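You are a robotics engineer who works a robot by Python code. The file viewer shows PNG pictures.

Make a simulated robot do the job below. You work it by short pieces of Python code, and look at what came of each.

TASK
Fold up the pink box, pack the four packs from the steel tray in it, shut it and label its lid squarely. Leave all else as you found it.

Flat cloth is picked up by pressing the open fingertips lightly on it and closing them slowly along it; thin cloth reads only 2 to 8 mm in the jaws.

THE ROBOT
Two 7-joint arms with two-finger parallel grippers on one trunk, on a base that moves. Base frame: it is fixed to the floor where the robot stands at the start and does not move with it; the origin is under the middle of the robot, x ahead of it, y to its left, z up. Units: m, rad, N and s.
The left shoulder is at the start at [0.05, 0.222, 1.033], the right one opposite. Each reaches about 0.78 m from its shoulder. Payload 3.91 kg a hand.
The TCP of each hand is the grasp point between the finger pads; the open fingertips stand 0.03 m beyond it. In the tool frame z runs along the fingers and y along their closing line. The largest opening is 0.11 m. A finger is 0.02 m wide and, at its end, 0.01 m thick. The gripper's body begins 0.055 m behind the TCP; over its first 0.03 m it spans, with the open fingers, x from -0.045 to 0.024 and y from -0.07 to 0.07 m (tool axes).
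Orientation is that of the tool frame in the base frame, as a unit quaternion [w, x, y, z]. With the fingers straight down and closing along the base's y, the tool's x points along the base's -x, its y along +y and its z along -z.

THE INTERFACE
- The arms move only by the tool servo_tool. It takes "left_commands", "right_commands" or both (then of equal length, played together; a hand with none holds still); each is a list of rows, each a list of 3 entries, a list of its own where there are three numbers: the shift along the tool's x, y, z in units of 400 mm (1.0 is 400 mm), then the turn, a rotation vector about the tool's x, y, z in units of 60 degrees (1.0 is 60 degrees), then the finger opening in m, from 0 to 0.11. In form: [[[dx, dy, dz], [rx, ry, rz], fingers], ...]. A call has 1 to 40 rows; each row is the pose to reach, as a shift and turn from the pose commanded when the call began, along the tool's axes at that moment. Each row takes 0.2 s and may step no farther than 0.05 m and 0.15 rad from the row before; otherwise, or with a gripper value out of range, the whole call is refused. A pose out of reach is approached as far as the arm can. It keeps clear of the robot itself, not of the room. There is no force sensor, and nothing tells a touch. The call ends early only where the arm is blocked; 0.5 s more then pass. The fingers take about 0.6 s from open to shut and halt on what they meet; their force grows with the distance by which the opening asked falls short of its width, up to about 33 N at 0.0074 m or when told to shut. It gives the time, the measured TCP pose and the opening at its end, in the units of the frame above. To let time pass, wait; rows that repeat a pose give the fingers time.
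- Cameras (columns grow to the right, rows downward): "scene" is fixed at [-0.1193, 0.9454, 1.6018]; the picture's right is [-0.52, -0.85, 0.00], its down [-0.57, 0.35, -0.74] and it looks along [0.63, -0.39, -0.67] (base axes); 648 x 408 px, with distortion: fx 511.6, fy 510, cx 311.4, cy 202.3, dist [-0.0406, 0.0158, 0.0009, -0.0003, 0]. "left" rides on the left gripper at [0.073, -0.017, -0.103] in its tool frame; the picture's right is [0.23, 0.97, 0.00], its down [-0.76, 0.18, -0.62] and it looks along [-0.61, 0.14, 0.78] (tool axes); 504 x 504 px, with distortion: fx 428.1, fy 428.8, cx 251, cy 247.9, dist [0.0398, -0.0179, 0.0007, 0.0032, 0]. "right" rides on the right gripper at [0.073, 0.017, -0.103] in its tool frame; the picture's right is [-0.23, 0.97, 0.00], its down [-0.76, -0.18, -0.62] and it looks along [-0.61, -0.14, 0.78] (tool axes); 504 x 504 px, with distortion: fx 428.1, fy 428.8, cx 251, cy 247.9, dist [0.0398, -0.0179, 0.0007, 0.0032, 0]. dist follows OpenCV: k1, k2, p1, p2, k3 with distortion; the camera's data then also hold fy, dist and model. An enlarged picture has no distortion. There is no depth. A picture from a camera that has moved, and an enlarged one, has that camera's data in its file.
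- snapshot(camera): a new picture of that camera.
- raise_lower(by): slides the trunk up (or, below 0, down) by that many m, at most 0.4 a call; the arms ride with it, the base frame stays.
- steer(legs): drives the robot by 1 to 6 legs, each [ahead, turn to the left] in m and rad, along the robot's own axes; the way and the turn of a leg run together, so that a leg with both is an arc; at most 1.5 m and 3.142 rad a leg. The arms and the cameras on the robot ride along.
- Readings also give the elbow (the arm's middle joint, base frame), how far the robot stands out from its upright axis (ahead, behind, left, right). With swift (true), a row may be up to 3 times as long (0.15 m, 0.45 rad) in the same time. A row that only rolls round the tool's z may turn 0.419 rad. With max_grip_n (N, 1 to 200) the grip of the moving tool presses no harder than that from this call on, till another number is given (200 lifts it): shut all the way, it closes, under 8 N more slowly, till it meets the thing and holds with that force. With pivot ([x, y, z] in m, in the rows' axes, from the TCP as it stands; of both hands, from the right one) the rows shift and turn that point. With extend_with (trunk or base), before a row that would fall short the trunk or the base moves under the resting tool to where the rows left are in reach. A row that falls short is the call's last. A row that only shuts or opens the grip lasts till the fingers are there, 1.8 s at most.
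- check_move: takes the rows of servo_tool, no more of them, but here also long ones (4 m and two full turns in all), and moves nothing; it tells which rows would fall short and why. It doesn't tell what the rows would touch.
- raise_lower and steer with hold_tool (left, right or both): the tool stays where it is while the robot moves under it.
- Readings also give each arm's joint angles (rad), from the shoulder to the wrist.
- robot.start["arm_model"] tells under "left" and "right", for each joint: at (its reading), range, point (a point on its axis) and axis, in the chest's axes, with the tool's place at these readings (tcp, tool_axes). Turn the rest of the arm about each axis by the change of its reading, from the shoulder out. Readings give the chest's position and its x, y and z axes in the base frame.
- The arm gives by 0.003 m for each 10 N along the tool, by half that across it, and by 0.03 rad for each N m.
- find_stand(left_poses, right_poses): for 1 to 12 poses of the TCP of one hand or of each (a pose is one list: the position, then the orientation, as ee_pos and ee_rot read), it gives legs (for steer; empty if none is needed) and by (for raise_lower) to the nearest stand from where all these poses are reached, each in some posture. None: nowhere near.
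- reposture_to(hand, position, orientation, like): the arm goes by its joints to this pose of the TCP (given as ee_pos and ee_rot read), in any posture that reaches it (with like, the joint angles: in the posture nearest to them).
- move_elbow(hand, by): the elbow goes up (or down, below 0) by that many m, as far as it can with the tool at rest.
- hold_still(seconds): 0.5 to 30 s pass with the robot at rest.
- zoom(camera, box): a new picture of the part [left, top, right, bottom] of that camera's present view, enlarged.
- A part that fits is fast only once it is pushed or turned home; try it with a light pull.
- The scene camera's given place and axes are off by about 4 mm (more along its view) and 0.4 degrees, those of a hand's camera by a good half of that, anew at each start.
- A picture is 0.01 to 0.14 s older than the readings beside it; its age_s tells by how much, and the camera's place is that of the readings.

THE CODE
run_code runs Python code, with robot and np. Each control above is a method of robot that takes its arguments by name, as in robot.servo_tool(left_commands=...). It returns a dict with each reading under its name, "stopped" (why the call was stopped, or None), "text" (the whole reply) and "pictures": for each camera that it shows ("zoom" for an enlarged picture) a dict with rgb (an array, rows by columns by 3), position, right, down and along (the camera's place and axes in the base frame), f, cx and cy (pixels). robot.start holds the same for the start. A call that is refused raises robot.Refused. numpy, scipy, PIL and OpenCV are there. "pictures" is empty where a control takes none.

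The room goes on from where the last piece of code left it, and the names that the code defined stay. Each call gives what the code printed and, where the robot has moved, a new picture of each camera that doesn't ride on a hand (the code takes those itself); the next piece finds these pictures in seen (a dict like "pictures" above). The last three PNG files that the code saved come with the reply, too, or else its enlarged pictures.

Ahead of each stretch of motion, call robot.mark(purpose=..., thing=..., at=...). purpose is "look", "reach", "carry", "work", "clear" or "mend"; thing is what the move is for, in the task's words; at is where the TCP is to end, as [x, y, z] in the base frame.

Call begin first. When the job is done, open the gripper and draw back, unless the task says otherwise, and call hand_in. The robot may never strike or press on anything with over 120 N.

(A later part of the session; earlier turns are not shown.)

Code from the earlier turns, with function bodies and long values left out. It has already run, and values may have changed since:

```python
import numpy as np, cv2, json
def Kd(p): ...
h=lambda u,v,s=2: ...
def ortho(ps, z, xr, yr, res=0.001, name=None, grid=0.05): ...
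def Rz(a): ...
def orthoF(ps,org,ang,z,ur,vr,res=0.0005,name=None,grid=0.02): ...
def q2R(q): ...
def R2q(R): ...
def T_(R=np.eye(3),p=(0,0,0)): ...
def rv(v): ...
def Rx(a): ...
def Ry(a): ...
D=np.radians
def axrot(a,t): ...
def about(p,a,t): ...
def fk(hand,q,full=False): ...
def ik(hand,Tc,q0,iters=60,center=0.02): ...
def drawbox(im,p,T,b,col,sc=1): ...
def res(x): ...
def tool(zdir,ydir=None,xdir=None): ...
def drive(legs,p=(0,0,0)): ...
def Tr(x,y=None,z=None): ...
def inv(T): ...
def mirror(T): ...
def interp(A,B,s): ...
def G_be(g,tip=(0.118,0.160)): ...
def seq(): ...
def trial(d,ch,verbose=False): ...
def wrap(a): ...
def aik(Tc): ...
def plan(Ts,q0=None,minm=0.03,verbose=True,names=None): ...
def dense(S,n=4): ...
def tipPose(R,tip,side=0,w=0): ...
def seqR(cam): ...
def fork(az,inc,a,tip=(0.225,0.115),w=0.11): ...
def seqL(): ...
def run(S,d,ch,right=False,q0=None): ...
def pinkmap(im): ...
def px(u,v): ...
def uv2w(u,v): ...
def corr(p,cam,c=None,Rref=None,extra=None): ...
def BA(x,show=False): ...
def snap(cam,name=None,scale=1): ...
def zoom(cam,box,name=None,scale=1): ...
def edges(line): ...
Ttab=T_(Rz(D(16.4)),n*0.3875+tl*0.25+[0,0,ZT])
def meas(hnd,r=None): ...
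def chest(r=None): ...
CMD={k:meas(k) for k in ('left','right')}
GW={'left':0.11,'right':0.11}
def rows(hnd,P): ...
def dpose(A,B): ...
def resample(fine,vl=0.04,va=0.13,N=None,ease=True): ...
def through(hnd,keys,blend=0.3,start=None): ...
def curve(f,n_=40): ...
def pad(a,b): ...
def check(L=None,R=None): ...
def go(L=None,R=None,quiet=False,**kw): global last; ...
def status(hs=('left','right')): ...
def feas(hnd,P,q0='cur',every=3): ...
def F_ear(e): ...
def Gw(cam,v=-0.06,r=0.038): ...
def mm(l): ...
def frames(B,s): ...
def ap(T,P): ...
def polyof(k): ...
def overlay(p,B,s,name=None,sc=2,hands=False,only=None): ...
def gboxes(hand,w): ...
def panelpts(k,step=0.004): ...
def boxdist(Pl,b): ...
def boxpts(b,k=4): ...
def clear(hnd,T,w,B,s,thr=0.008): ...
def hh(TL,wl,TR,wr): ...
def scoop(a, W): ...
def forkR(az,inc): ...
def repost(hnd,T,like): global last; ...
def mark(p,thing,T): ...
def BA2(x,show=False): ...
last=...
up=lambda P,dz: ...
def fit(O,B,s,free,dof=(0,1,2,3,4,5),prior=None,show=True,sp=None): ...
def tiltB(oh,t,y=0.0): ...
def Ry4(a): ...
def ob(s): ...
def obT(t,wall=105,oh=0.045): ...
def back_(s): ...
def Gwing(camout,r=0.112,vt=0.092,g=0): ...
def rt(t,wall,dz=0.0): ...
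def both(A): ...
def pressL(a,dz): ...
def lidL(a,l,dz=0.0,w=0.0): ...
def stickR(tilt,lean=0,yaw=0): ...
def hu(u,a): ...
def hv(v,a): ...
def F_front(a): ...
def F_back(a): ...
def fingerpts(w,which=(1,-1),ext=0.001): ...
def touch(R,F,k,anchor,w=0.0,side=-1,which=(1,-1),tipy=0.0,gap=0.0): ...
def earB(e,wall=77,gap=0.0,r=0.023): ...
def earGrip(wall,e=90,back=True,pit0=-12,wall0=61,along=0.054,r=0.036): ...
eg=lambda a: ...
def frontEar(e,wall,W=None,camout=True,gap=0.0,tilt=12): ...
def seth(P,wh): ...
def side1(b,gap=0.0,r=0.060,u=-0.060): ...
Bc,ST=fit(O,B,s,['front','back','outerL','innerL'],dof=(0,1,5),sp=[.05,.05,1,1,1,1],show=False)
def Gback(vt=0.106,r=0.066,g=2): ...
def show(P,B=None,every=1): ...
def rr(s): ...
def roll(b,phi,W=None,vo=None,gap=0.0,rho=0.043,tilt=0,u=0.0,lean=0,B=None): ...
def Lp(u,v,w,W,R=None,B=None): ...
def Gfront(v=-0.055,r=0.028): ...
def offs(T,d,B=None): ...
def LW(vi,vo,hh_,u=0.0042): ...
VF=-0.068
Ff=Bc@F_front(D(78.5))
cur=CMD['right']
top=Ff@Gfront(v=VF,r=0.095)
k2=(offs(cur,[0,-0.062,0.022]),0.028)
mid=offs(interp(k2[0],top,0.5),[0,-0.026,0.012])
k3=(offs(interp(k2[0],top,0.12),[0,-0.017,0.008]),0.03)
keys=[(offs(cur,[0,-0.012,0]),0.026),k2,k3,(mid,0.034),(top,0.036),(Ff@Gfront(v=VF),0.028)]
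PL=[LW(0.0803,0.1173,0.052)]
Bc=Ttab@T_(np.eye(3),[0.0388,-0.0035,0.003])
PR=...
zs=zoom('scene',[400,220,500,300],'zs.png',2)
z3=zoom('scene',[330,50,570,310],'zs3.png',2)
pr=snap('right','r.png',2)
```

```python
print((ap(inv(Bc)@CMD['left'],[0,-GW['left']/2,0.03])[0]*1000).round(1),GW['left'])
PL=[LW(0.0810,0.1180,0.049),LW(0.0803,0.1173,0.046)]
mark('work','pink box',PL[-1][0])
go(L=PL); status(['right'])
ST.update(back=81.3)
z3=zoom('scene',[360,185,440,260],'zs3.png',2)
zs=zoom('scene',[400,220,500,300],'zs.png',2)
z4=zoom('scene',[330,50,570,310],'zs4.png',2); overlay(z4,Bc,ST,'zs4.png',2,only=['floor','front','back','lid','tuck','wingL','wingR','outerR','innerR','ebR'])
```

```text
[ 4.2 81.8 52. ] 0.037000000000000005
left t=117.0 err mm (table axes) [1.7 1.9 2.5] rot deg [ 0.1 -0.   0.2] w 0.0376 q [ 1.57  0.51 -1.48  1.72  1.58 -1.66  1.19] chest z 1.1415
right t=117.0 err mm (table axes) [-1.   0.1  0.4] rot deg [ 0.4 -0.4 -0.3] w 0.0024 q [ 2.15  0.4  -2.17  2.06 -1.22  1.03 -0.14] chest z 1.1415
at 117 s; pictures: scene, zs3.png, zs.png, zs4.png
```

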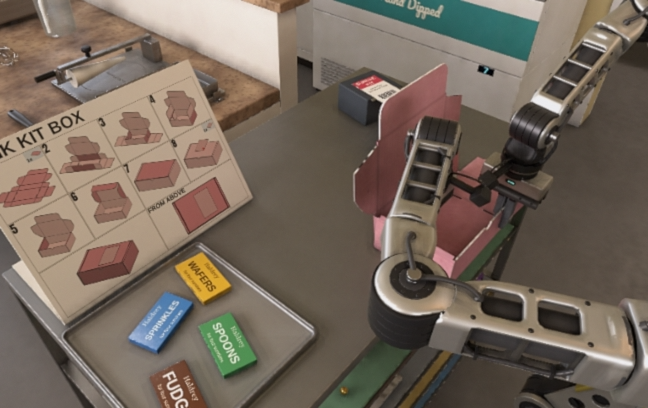

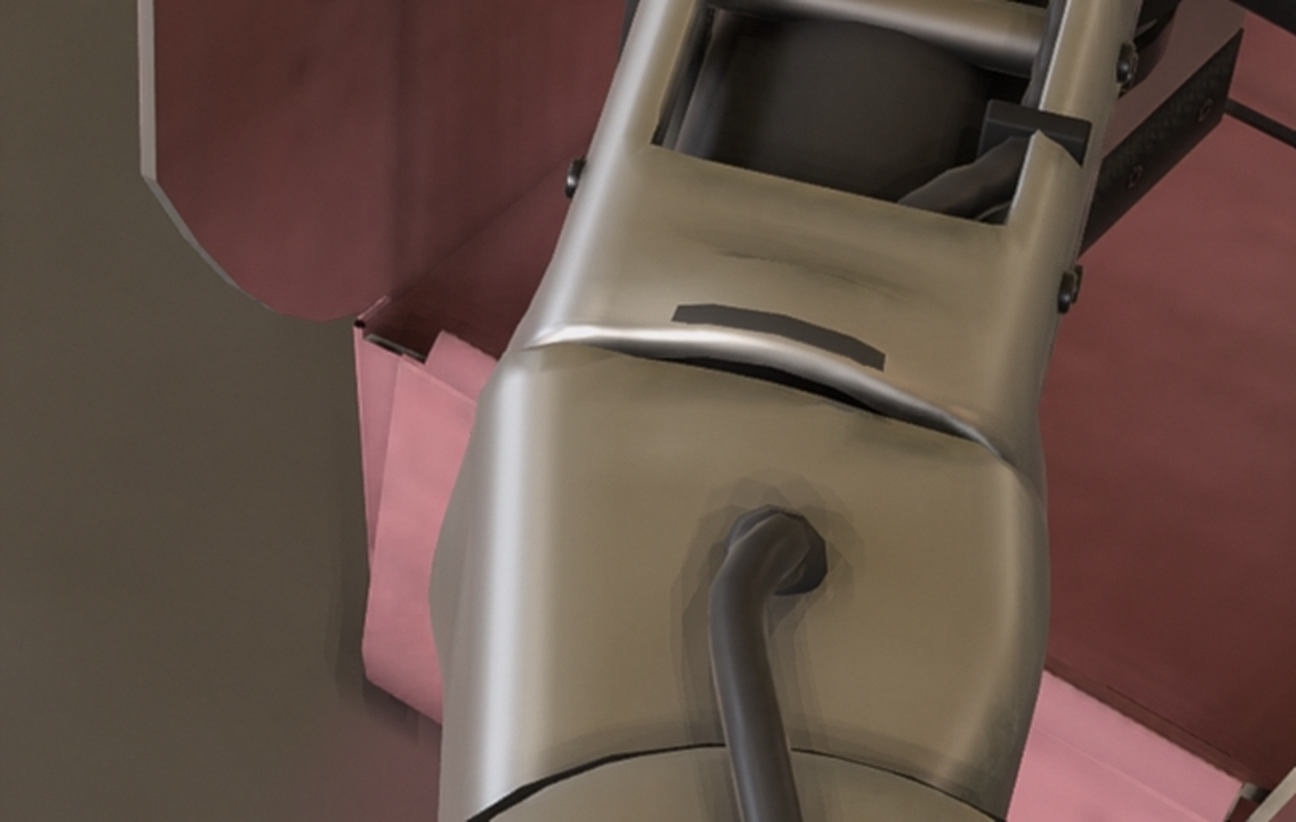

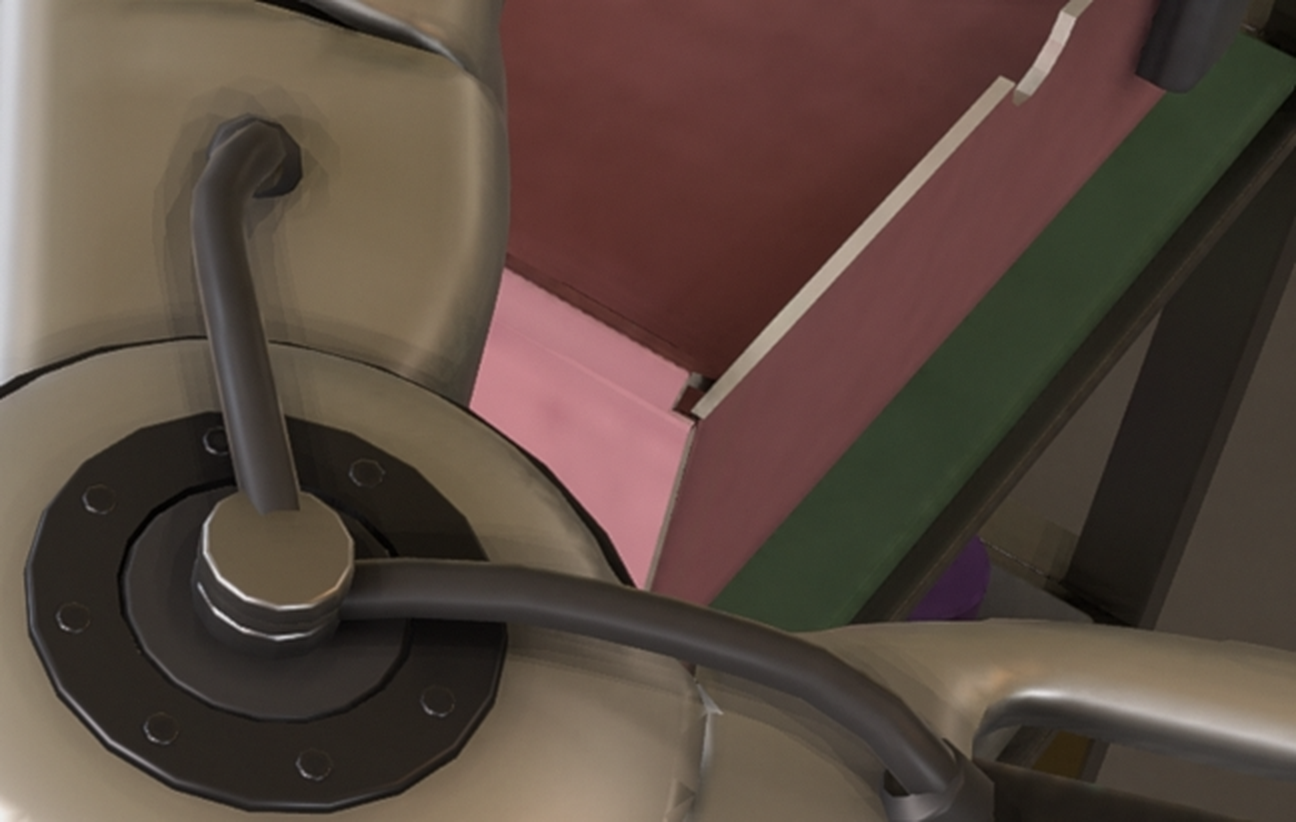

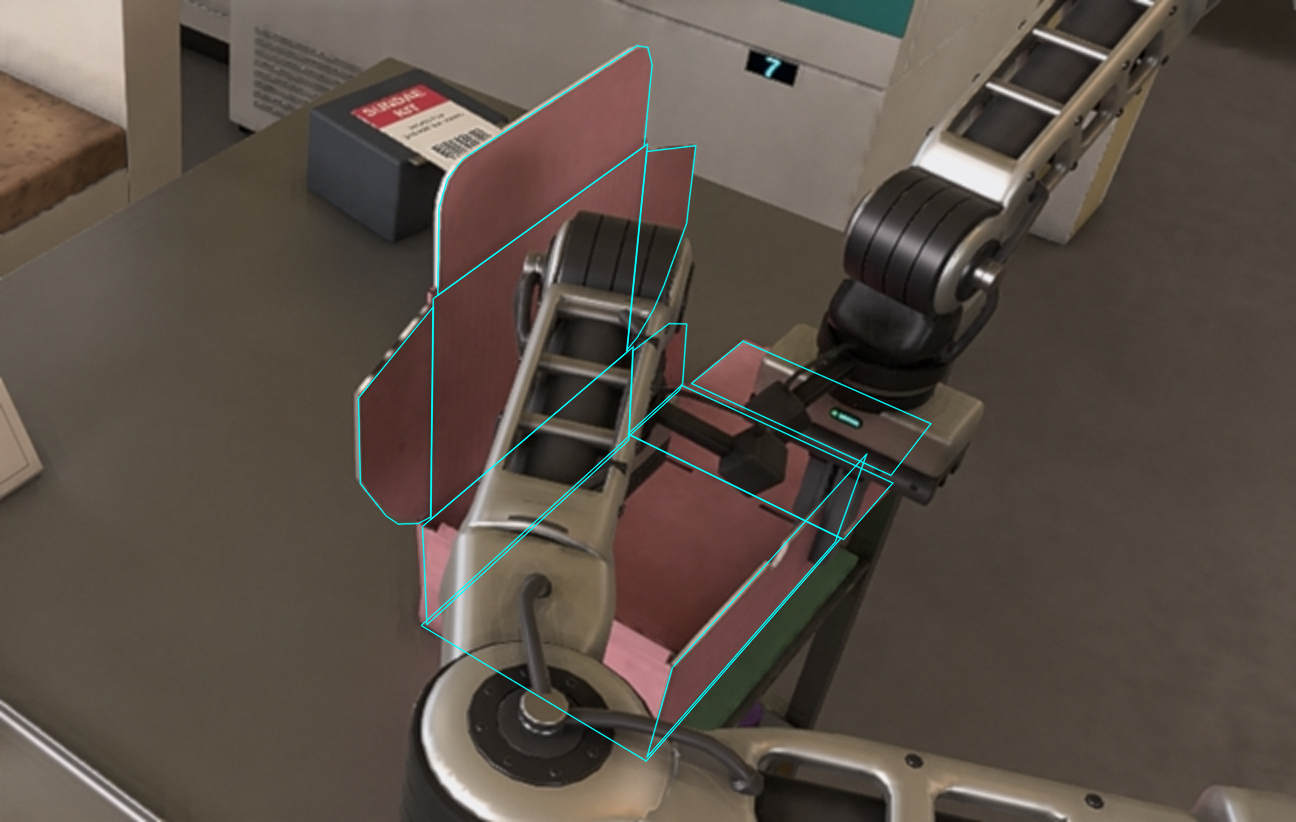

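```python
Bn=Ttab@T_(np.eye(3),[0.0388,-0.0052,0.003])
Fb=Bn@F_back(D(81.2)); G2=Gback(0.1065)
cur=CMD['right']; end=Fb@G2
top=Bc@F_front(D(90))@Gfront(v=VF,r=0.098)
k2=offs(end,[0,-0.062,0.022])
mid=offs(interp(k2,top,0.5),[0,-0.026,0.012])
k3=offs(interp(k2,top,0.12),[0,-0.018,0.008])
keys=[(top,0.032),(mid,0.034),(k3,0.036),(k2,0.036),(offs(end,[0,-0.014,0.001]),0.03),(end,0.022)]
T1=resample(through('right',keys,start=(cur,0.024)),vl=0.046,va=0.145)
Sx=dict(ST,rimL=20,innerL=118)
for T,w in T1: print(clear('right',T,w,Bn,Sx,0.006),'%.0f'%(hh(offs(meas('left'),[0,0,-0.008]),0.037,T,w)*1000),end='; ')
ER=[(Bn@F_back(D(a))@G2,0.0) for a in (82.5,85.5,88.5,90)]
PR=[(cur,0.0),(cur,0.024)]+T1+[(end,0.0)]+ER
n=len(T1)
PL=[LW(0.0798,0.1168,0.0425),LW(0.0795,0.1165,0.0415)]+[LW(0.0795-0.002*s,0.1165-0.002*s,0.0415-0.0065*s) for s in np.linspace(0,1,n+2)[1:]]
PL+=[LW(0.0775,0.1145,h_) for h_ in (0.037,0.038,0.038,0.038)]
print(len(PL),len(PR)); check(PL,PR)
```

```text
[] 23; [] 31; [] 61; [] 93; [] 127; [] 153; [] 164; [] 174; [] 184; [] 193; [] 202; [] 210; [] 209; [] 176; ['rail/ebR 2'] 159; 22 22
every row is in reach
at 117 s; pictures: scene
```

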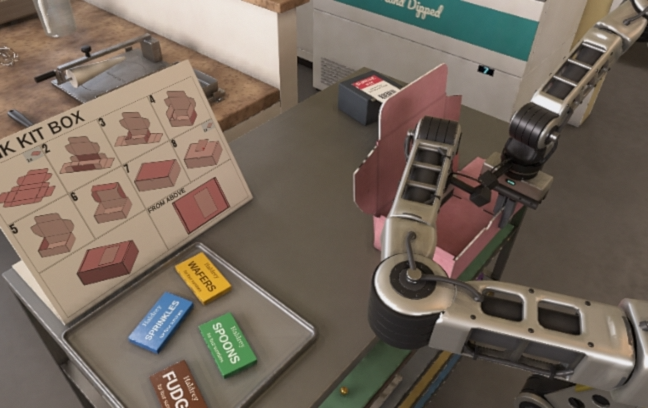

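```python
def sweep(hnd,P,B,s,thr=0.005,start=None,smooth=True):
    Q=[start or (CMD[hnd],GW[hnd])]+list(P); out={}
    for i in range(len(Q)-1):
        c=[(interp(Q[i][0],Q[i+1][0],0.5),(Q[i][1]+Q[i+1][1])/2),Q[i+1]]
        if smooth and i<len(Q)-2: c.append((interp(Q[i+1][0],interp(Q[i][0],Q[i+2][0],0.5),0.5),Q[i+1][1]))
        for T,w in c:
            for e in clear(hnd,T,w,B,s,thr):
                k,d=e.rsplit(' ',1); d=float(d)
                if (k not in out) or d<out[k][0]: out[k]=(d,i)
    return out
sw=sweep('right',T1,Bn,Sx,0.007,start=(cur,0.024)); print(sw)
if all(v[0]>=1 for v in sw.values()):
    mark('mend','pink box',PR[-1][0])
    go(PL,PR)
    Bc=Bn.copy(); ST.update(back=90.0,rimL=30.0,innerL=112.0)
    z4=zoom('scene',[330,50,570,310],'zs4.png',2); overlay(z4,Bc,ST,'zs4.png',2,only=['floor','front','back','lid','tuck','wingL','wingR','outerR','innerR','ebR'])
    zs=zoom('scene',[400,220,500,300],'zs.png',2)
    pr=snap('right','r.png',2)
```

```text
{'rail/ebR': (2.0, 14)}
left t=122.3 err mm (table axes) [ 1.4 -1.1  1.4] rot deg [0.  0.  0.2] w 0.037 q [ 1.55  0.5  -1.48  1.72  1.56 -1.65  1.2 ] chest z 1.1412
right t=122.3 err mm (table axes) [1.2 1.6 0.7] rot deg [0.3 0.  0.2] w 0.0026 q [ 1.26  0.86 -1.64  1.26  0.03  1.14 -1.95] chest z 1.1412
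at 122 s; pictures: scene, zs4.png, zs.png, r.png
```

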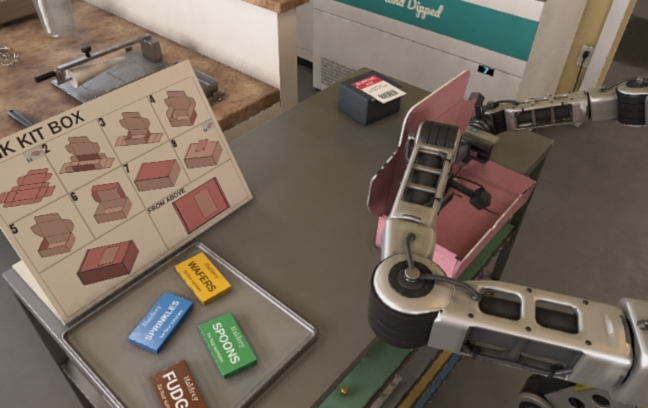

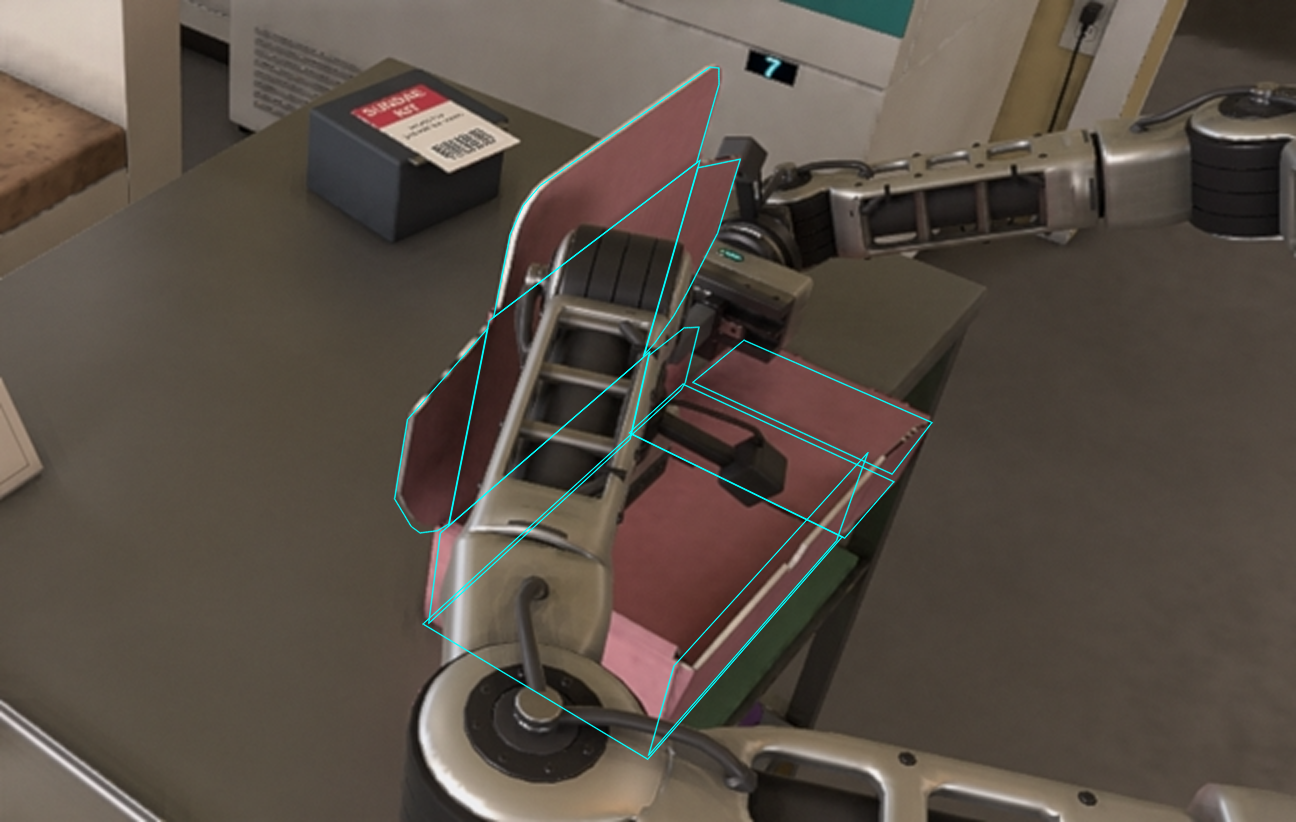

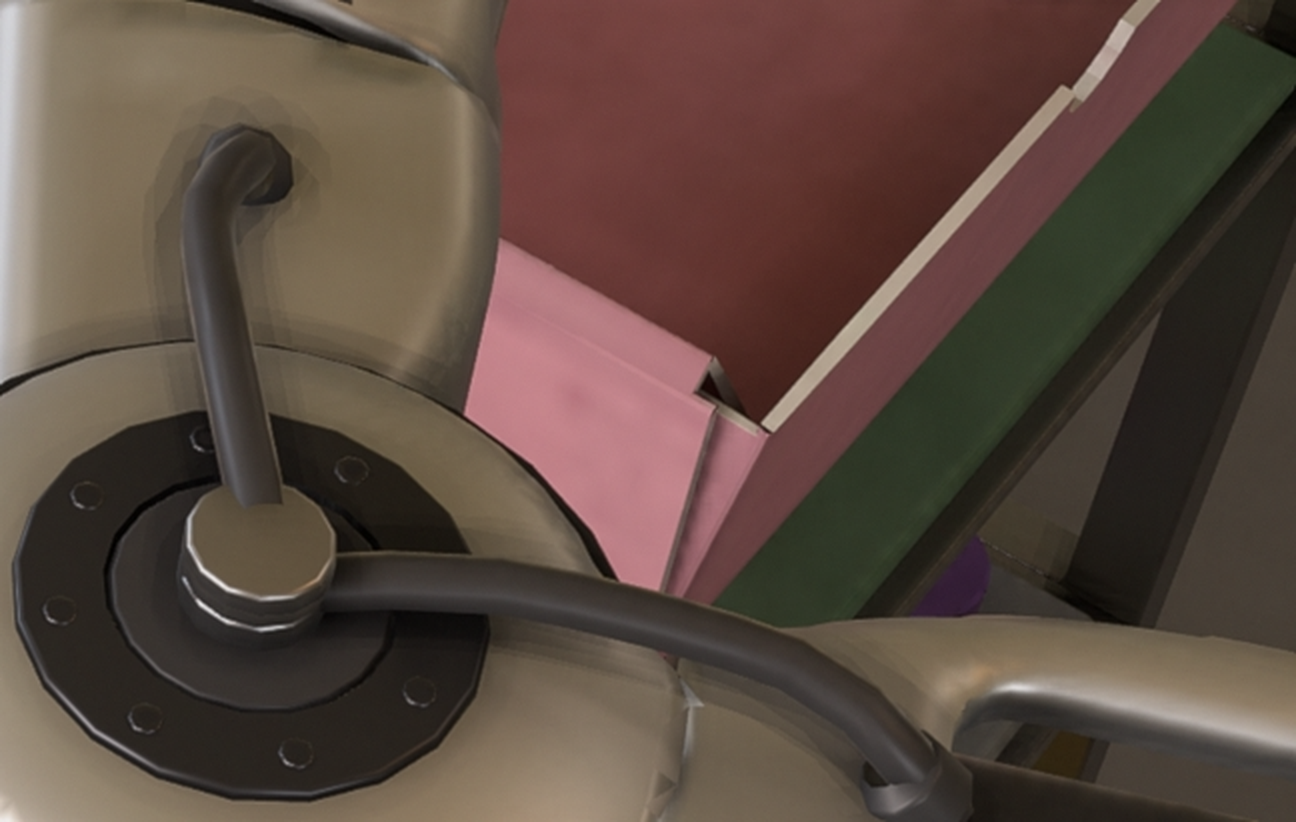

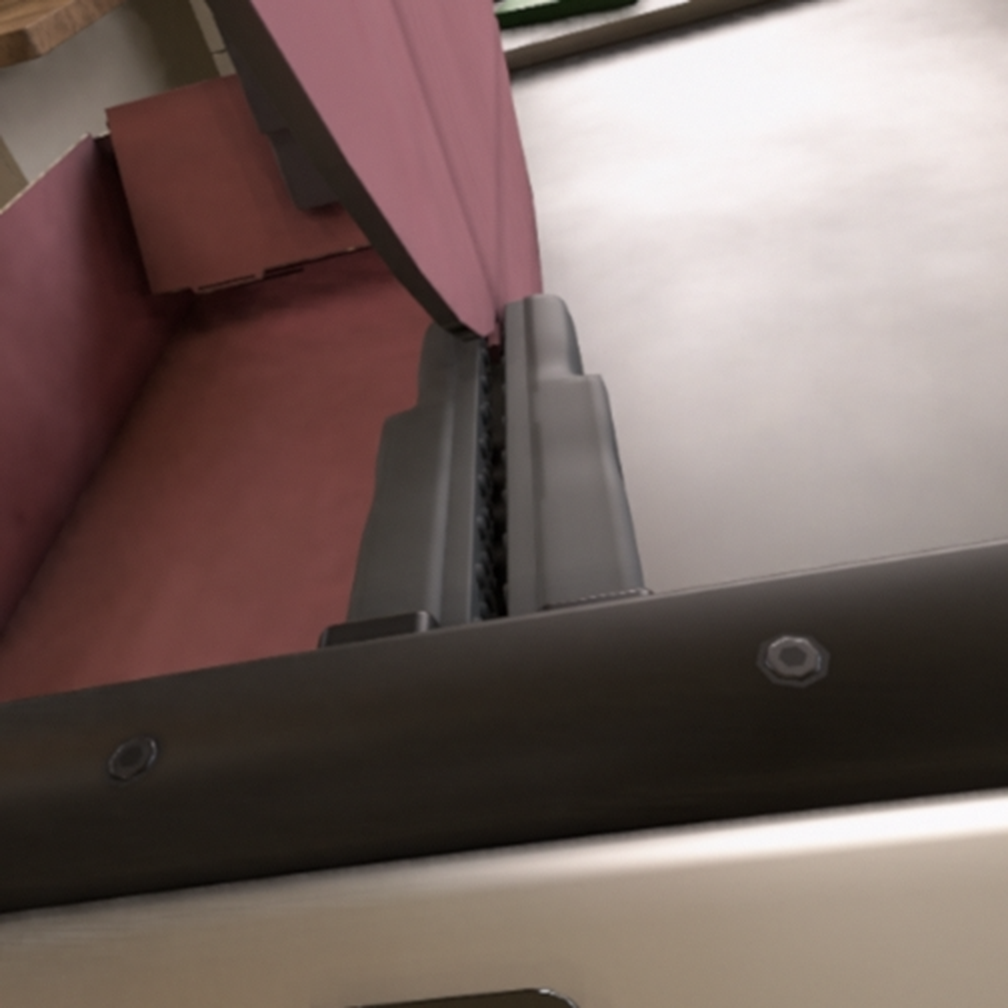

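```python
zr=zoom('right',[30,20,210,200],'zr.png',2)
zl=zoom('left',[100,0,450,350],'zl.png',2)
M=inv(Bc)@meas('left'); w=last['left_grip_width']
print('inner pad tip',(ap(M,[0,-w/2,0.03])[0]*1000).round(1),'outer pad tip',(ap(M,[0,w/2,0.03])[0]*1000).round(1))
```

```text
inner pad tip [ 5.7 78.1 39.4] outer pad tip [  5.6 115.1  39.4]
at 122 s; pictures: zr.png, zl.png
```

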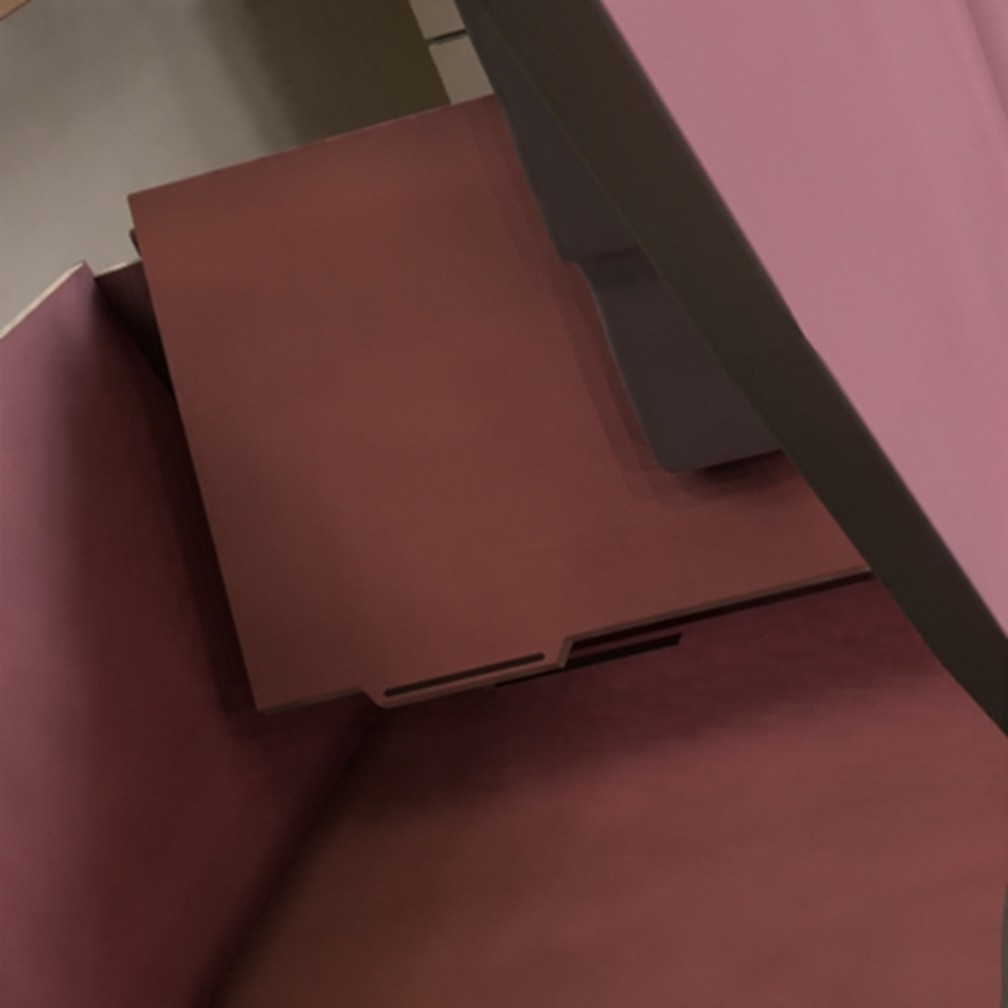

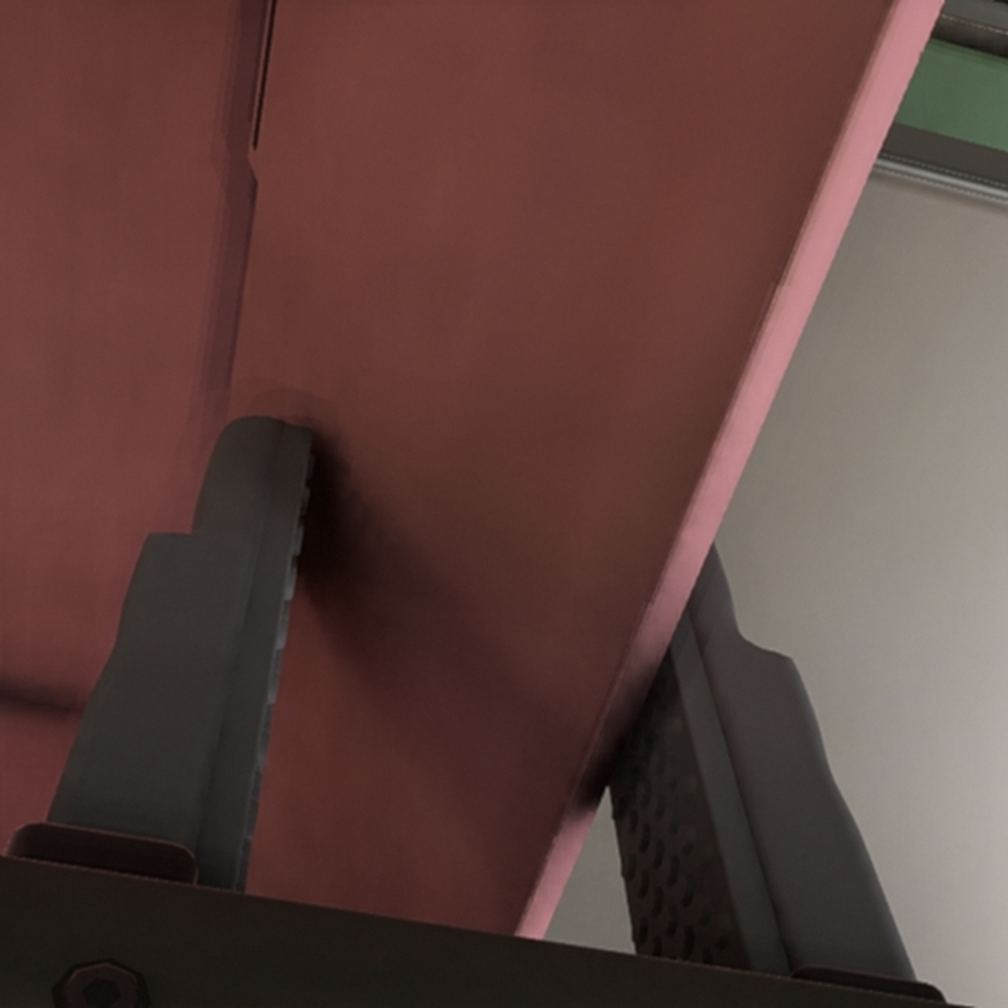

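```python
Or=[(zr,2,'innerL',(-74.3,199.5,-3),(128,195)),(zr,2,'innerL',(-71.5,270,-3),(258,707)),(zr,2,'innerL',[(-60,270,-3),(60,270,-3)],(865,568)),
(zr,2,'innerL',[(-60,199.5,-3),(60,199.5,-3)],(493,95)),(zr,2,'front',(-150.2,116,0),(83,262)),(zr,2,'floor',(-56,110),(497,687)),(zr,2,'floor',(-25,110),(680,644)),(zr,2,'outerL',(-78.5,193,0),(131,231))]
Os=[(zs,2,'innerL',(-74.3,199.5,-3),(711,355)),(zs,2,'rimL',(-74.3,193,-3),(694,392)),(zs,2,'outerL',(-78.5,193,-3),(714,405)),(zs,2,'front',(-150.2,116,0),(762,427)),(zs,2,'outerL',[(-78.5,130,-3),(-78.5,190,-3)],(662,590))]
Ol=[(zl,2,'innerL',[(-60,199.5,-3),(60,199.5,-3)],(892,2)),(zl,2,'innerL',[(-60,199.5,-3),(60,199.5,-3)],(517,935)),(zl,2,'outerL',[(-60,193,-3),(60,193,-3)],(943,2)),(zl,2,'outerL',[(-60,193,-3),(60,193,-3)],(543,938)),
(zl,2,'innerL',[(-60,270,-3),(60,270,-3)],(257,185)),(zl,2,'innerL',[(-60,270,-3),(60,270,-3)],(232,390))]
B1,S1=fit(Or+Os+Ol,Bc,dict(ST,front=83),['front','outerL','rimL','innerL'],dof=(0,1,2,3,4,5))
B2,S2=fit(Or+Os+Ol,Bc,dict(ST,front=83),['front','outerL','rimL','innerL'],dof=(0,1,5),show=False)
```

```text
innerL [-74.3 199.5  -3. ] 1.3
  innerL [-71.5 270.   -3. ] 0.7
  innerL [-60. 270.  -3.  60. 270.  -3.] 0.1
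  innerL [-60.  199.5  -3.   60.  199.5  -3. ] 0.2
  front [-150.2  116.     0. ] 1.6
  floor [-56. 110.] 0.2
  floor [-25. 110.] 1.0
  outerL [-78.5 193.    0. ] 1.1
  innerL [-74.3 199.5  -3. ] 1.3
  rimL [-74.3 193.   -3. ] 0.6
  outerL [-78.5 193.   -3. ] 1.2
  front [-150.2  116.     0. ] 1.1
  outerL [-78.5 130.   -3.  -78.5 190.   -3. ] 0.4
  innerL [-60.  199.5  -3.   60.  199.5  -3. ] 0.5
  innerL [-60.  199.5  -3.   60.  199.5  -3. ] 0.4
  outerL [-60. 193.  -3.  60. 193.  -3.] 0.2
  outerL [-60. 193.  -3.  60. 193.  -3.] 0.2
  innerL [-60. 270.  -3.  60. 270.  -3.] 0.1
  innerL [-60. 270.  -3.  60. 270.  -3.] 0.0
box in table frame mm [40.5 -8.2  2.8] rot deg [0.6 0.7 0.6] {'front': np.float64(81.3), 'outerL': np.float64(91.9), 'rimL': np.float64(28.2), 'innerL': np.float64(112.3)}
box in table frame mm [41.4 -9.1  3. ] rot deg [0.  0.  0.8] {'front': np.float64(81.8), 'outerL': np.float64(92.1), 'rimL': np.float64(17.3), 'innerL': np.float64(122.8)}
at 122 s; pictures: none, as the robot has not moved
```

```python
Bc=Ttab@T_(Rz(D(0.5)),[0.0405,-0.0085,0.003]); ST.update(front=82.0,outerL=92.0,rimL=24.0,innerL=116.0)
RV=CMD['left'][:3,:3].copy()
c0=ap(inv(Bc)@CMD['left'],[0,GW['left']/2,0.03])[0]; print(c0*1000)
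UL,VO=c0[0],c0[1]
def LC(wexp,wcmd,h_,vo=None):
    vo=VO if vo is None else vo
    return (tipPose(RV,ap(Bc,[UL,vo-wexp/2,h_])[0]),float(wcmd))
PL=[LC(0.0355,0.032,0.037),LC(0.034,0.028,0.036),LC(0.033,0.027,0.0355)]
mark('work','pink box',PL[-1][0])
go(L=PL); status(['right'])
zs=zoom('scene',[400,220,500,300],'zs.png',2)
zr=zoom('right',[30,20,210,200],'zr.png',2)
```

```text
[  3.5427 119.4736  38.    ]
left t=123.3 err mm (table axes) [1.2 1.1 2.4] rot deg [ 0.2 -0.1  0.2] w 0.0275 q [ 1.55  0.51 -1.48  1.73  1.56 -1.65  1.2 ] chest z 1.1412
right t=123.3 err mm (table axes) [ 1.5 -1.1  0.5] rot deg [0.2 0.1 0.1] w 0.0026 q [ 1.26  0.86 -1.64  1.26  0.03  1.14 -1.95] chest z 1.1412
at 123 s; pictures: scene, zs.png, zr.png
```

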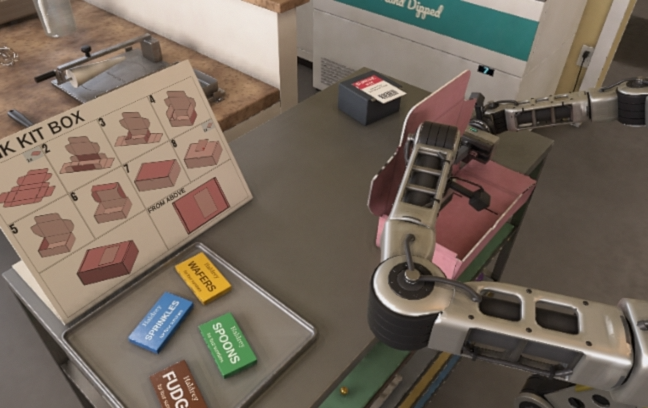

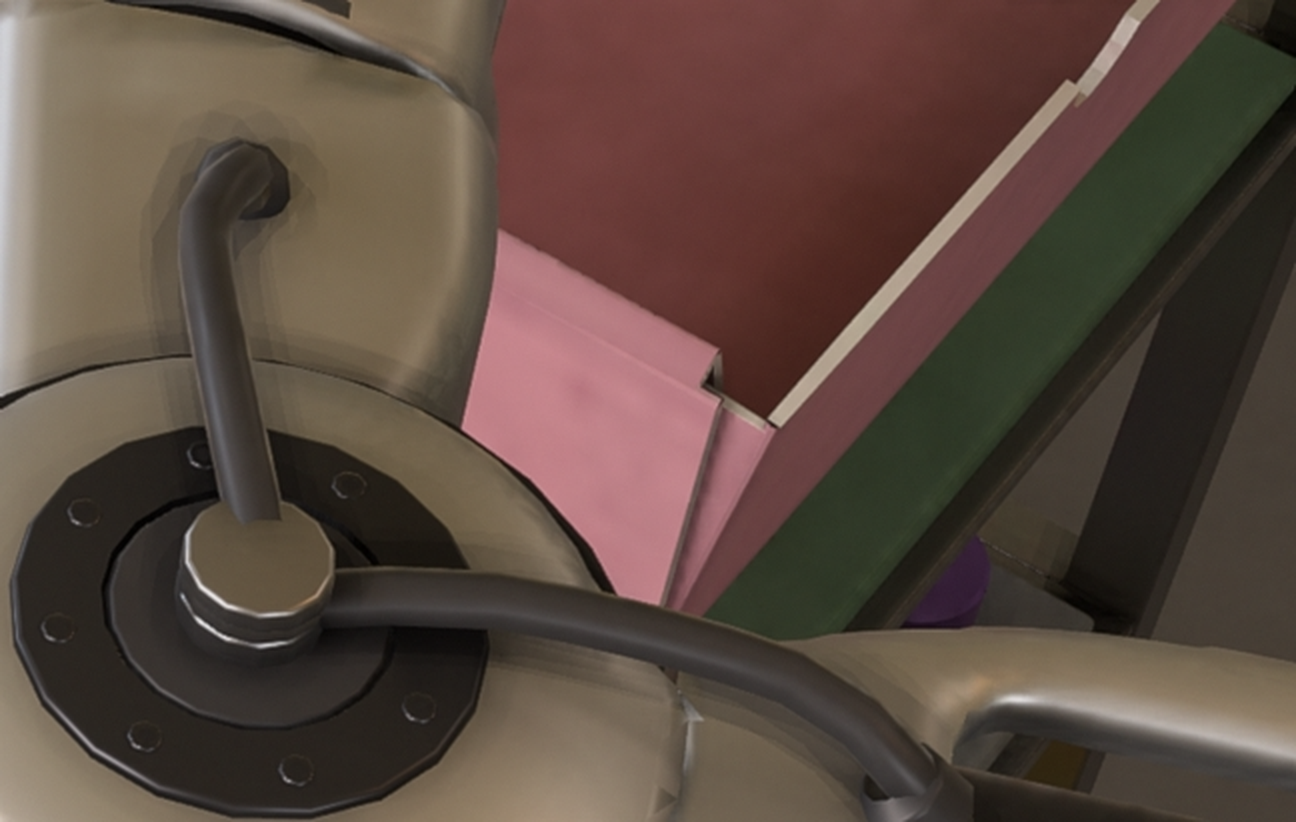

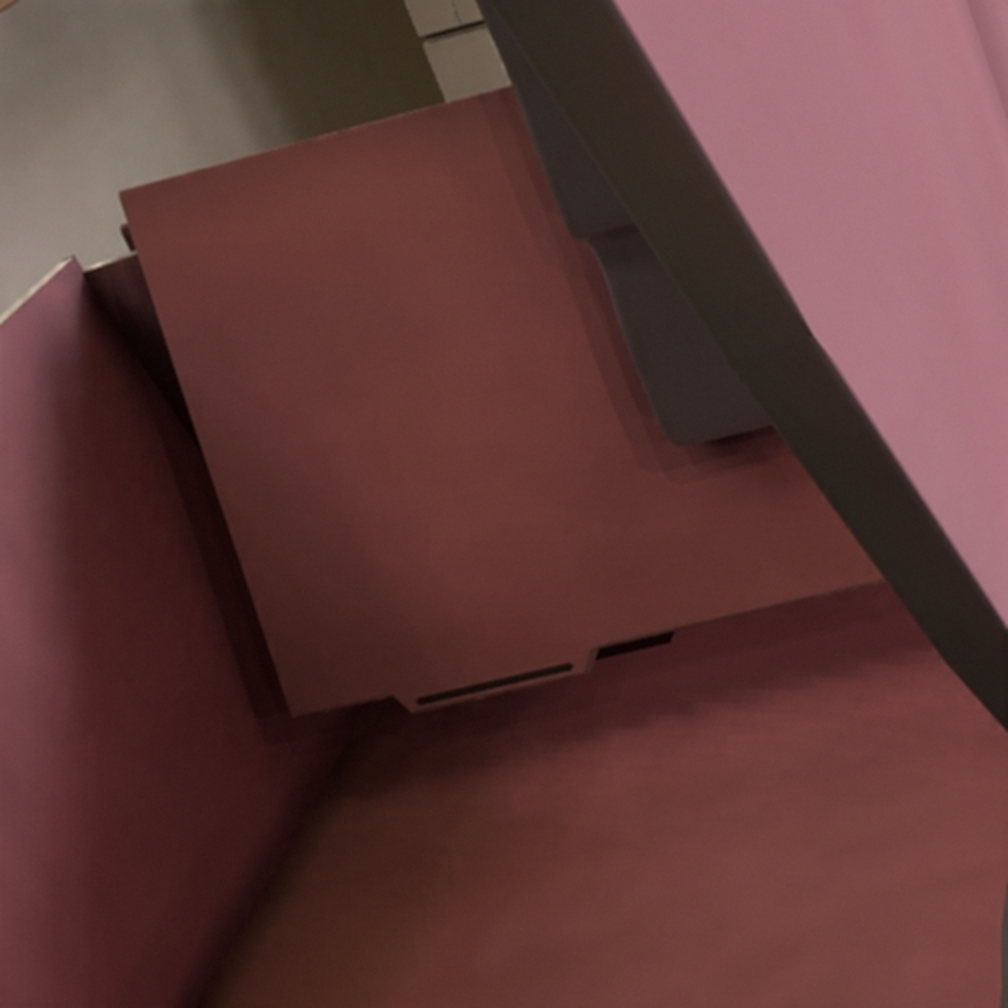

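```python
VO=VO-0.0015
PL=[LC(0.024,0.0235,0.035),LC(0.0205,0.0195,0.034),LC(0.018,0.0155,0.033)]
go(L=PL); status(['right'])
zs=zoom('scene',[400,220,500,300],'zs.png',2)
zr=zoom('right',[30,20,210,200],'zr.png',2)
pl=snap('left','l.png',2)
```

```text
left t=124.2 err mm (table axes) [0.6 0.  4.2] rot deg [-0.3 -0.4  0. ] w 0.017 q [ 1.54  0.53 -1.48  1.74  1.56 -1.64  1.19] chest z 1.1412
right t=124.2 err mm (table axes) [ 1.3 -1.1  0.6] rot deg [0.3 0.  0. ] w 0.0026 q [ 1.26  0.86 -1.64  1.26  0.03  1.14 -1.95] chest z 1.1412
at 125 s; pictures: scene, zs.png, zr.png, l.png
```

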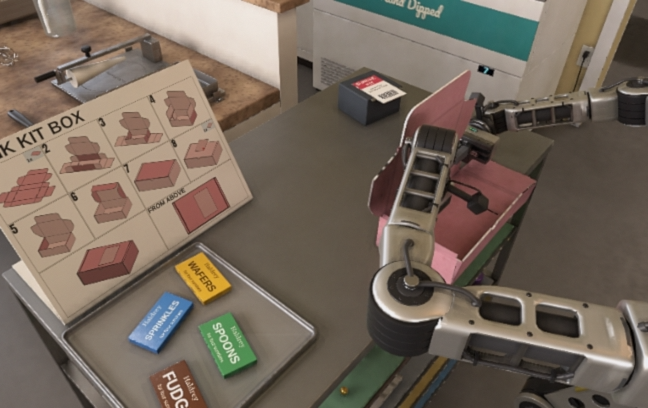

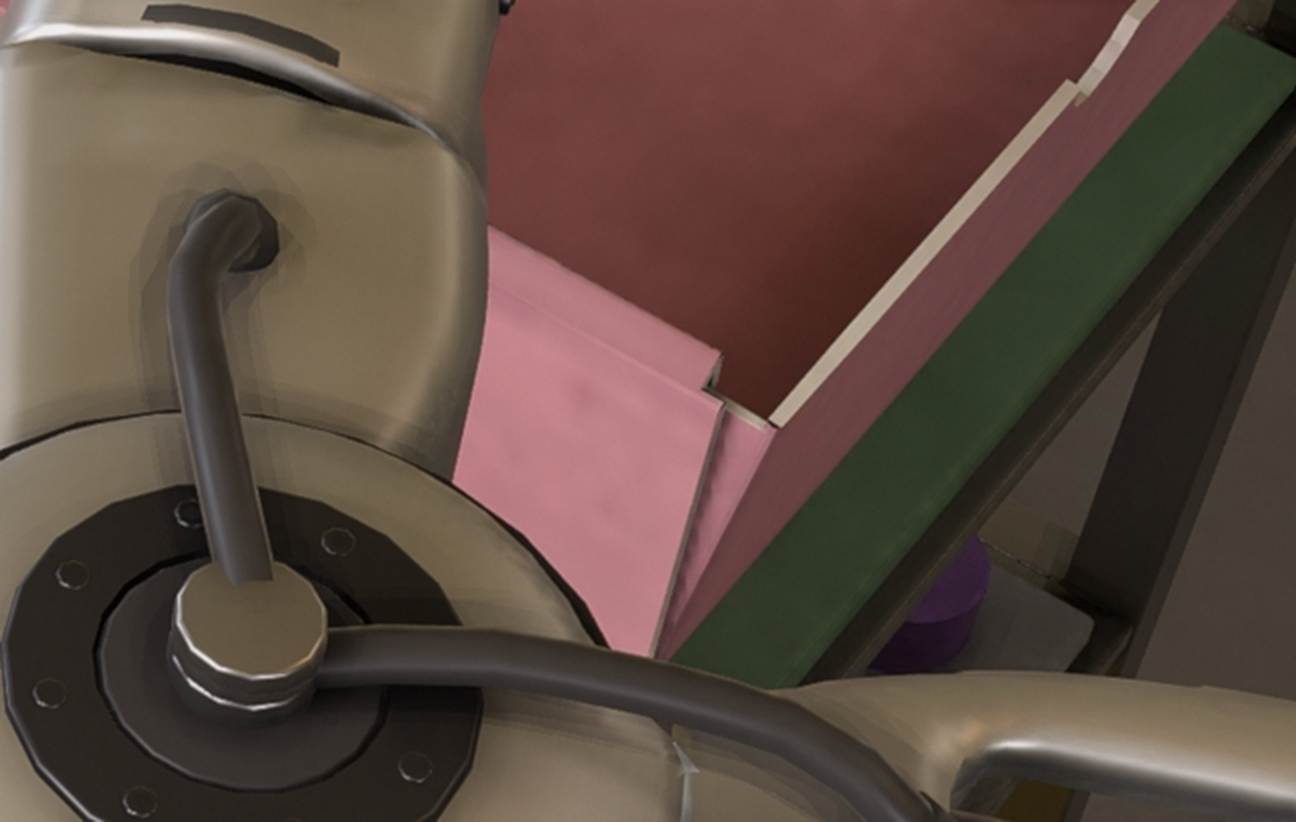

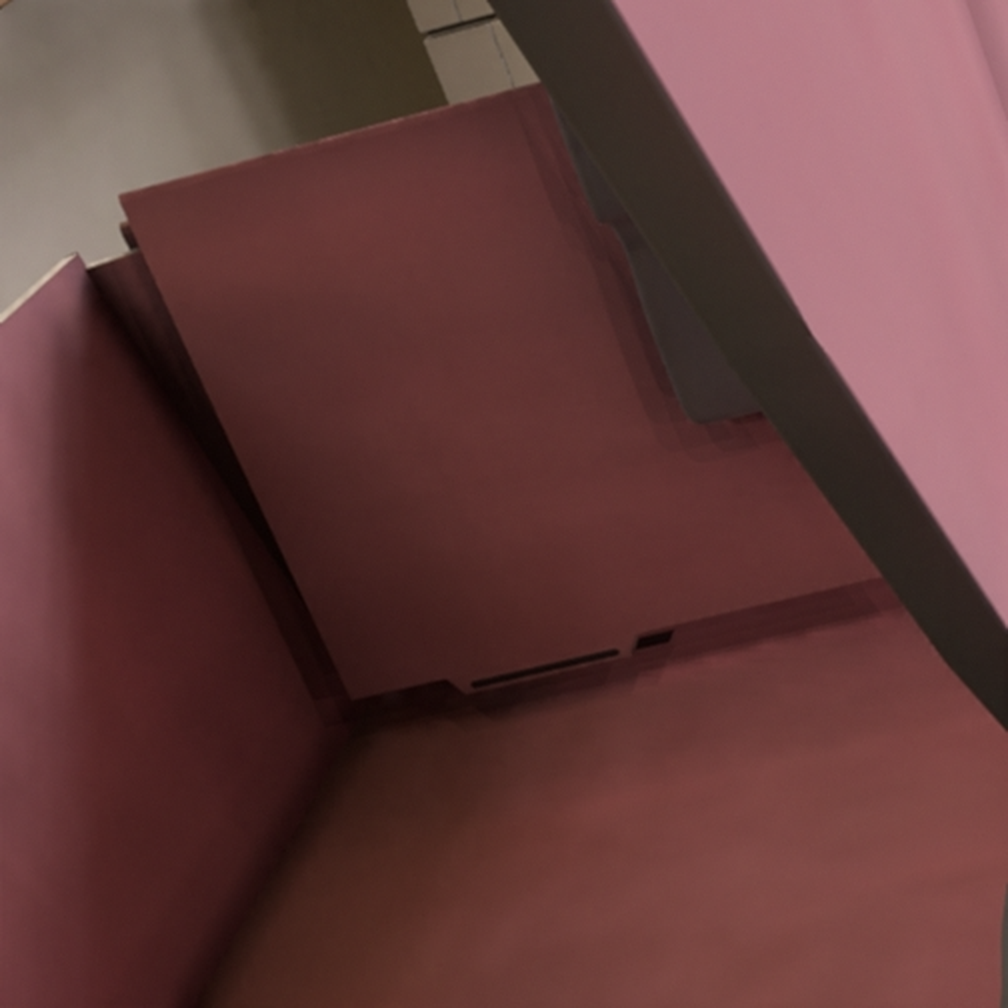

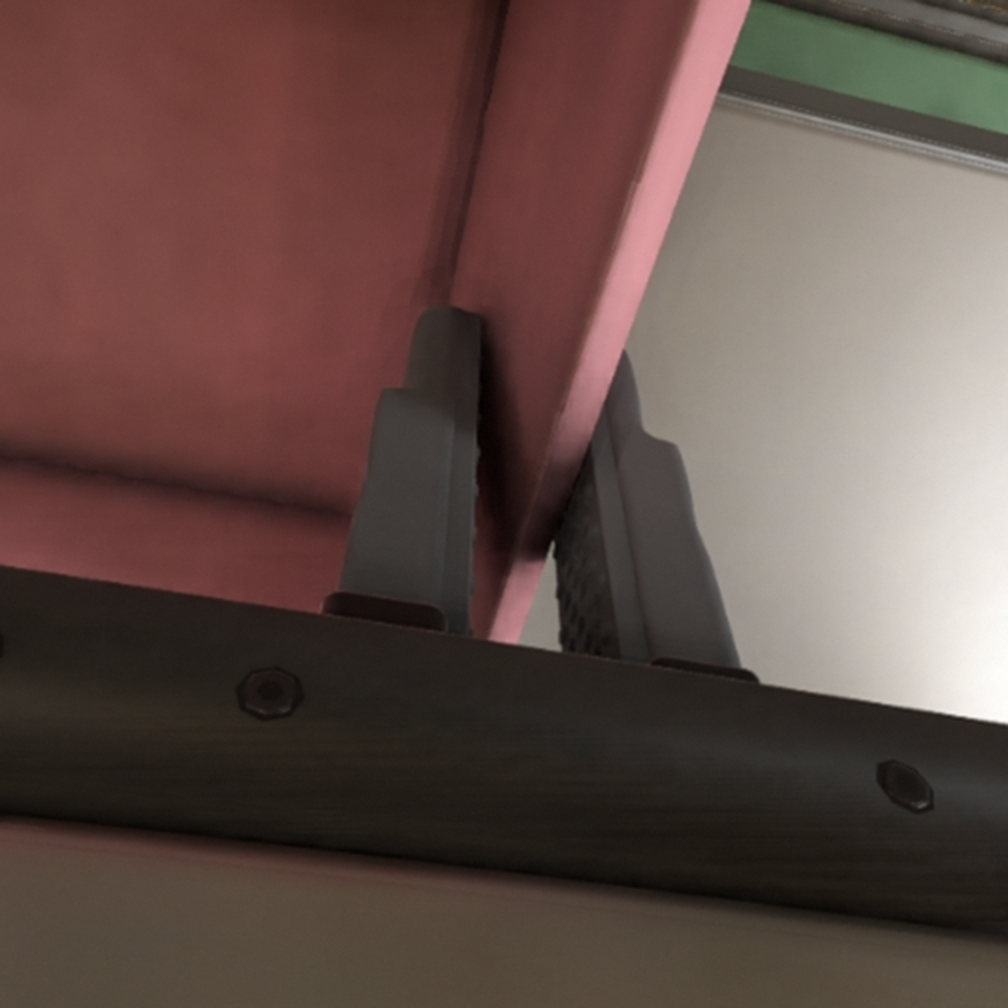

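```python
PL=[LC(0.015,0.010,0.034),LC(0.0135,0.004,0.034)]
go(L=PL,max_grip_n=14)
go(R=[(CMD['right'],0.013)]); status(['left'])
zs=zoom('scene',[400,220,500,300],'zs.png',2)
zr=zoom('right',[30,20,210,200],'zr.png',2)
pr=snap('right','r.png',2)
```

```text
left t=125.5 err mm (table axes) [0.4 0.9 0.7] rot deg [-0.1 -0.2 -0.1] w 0.0114 q [ 1.54  0.54 -1.48  1.74  1.56 -1.64  1.18] chest z 1.1412
right t=126.2 err mm (table axes) [0.2 0.1 0.6] rot deg [ 0.2 -0.   0.2] w 0.0127 q [ 1.26  0.86 -1.64  1.26  0.03  1.14 -1.95] chest z 1.1412
left t=126.2 err mm (table axes) [0.3 2.2 0.5] rot deg [-0.3 -0.2  0.2] w 0.0091 q [ 1.54  0.54 -1.48  1.74  1.55 -1.64  1.18] chest z 1.1412
at 127 s; pictures: scene, zs.png, zr.png, r.png
```

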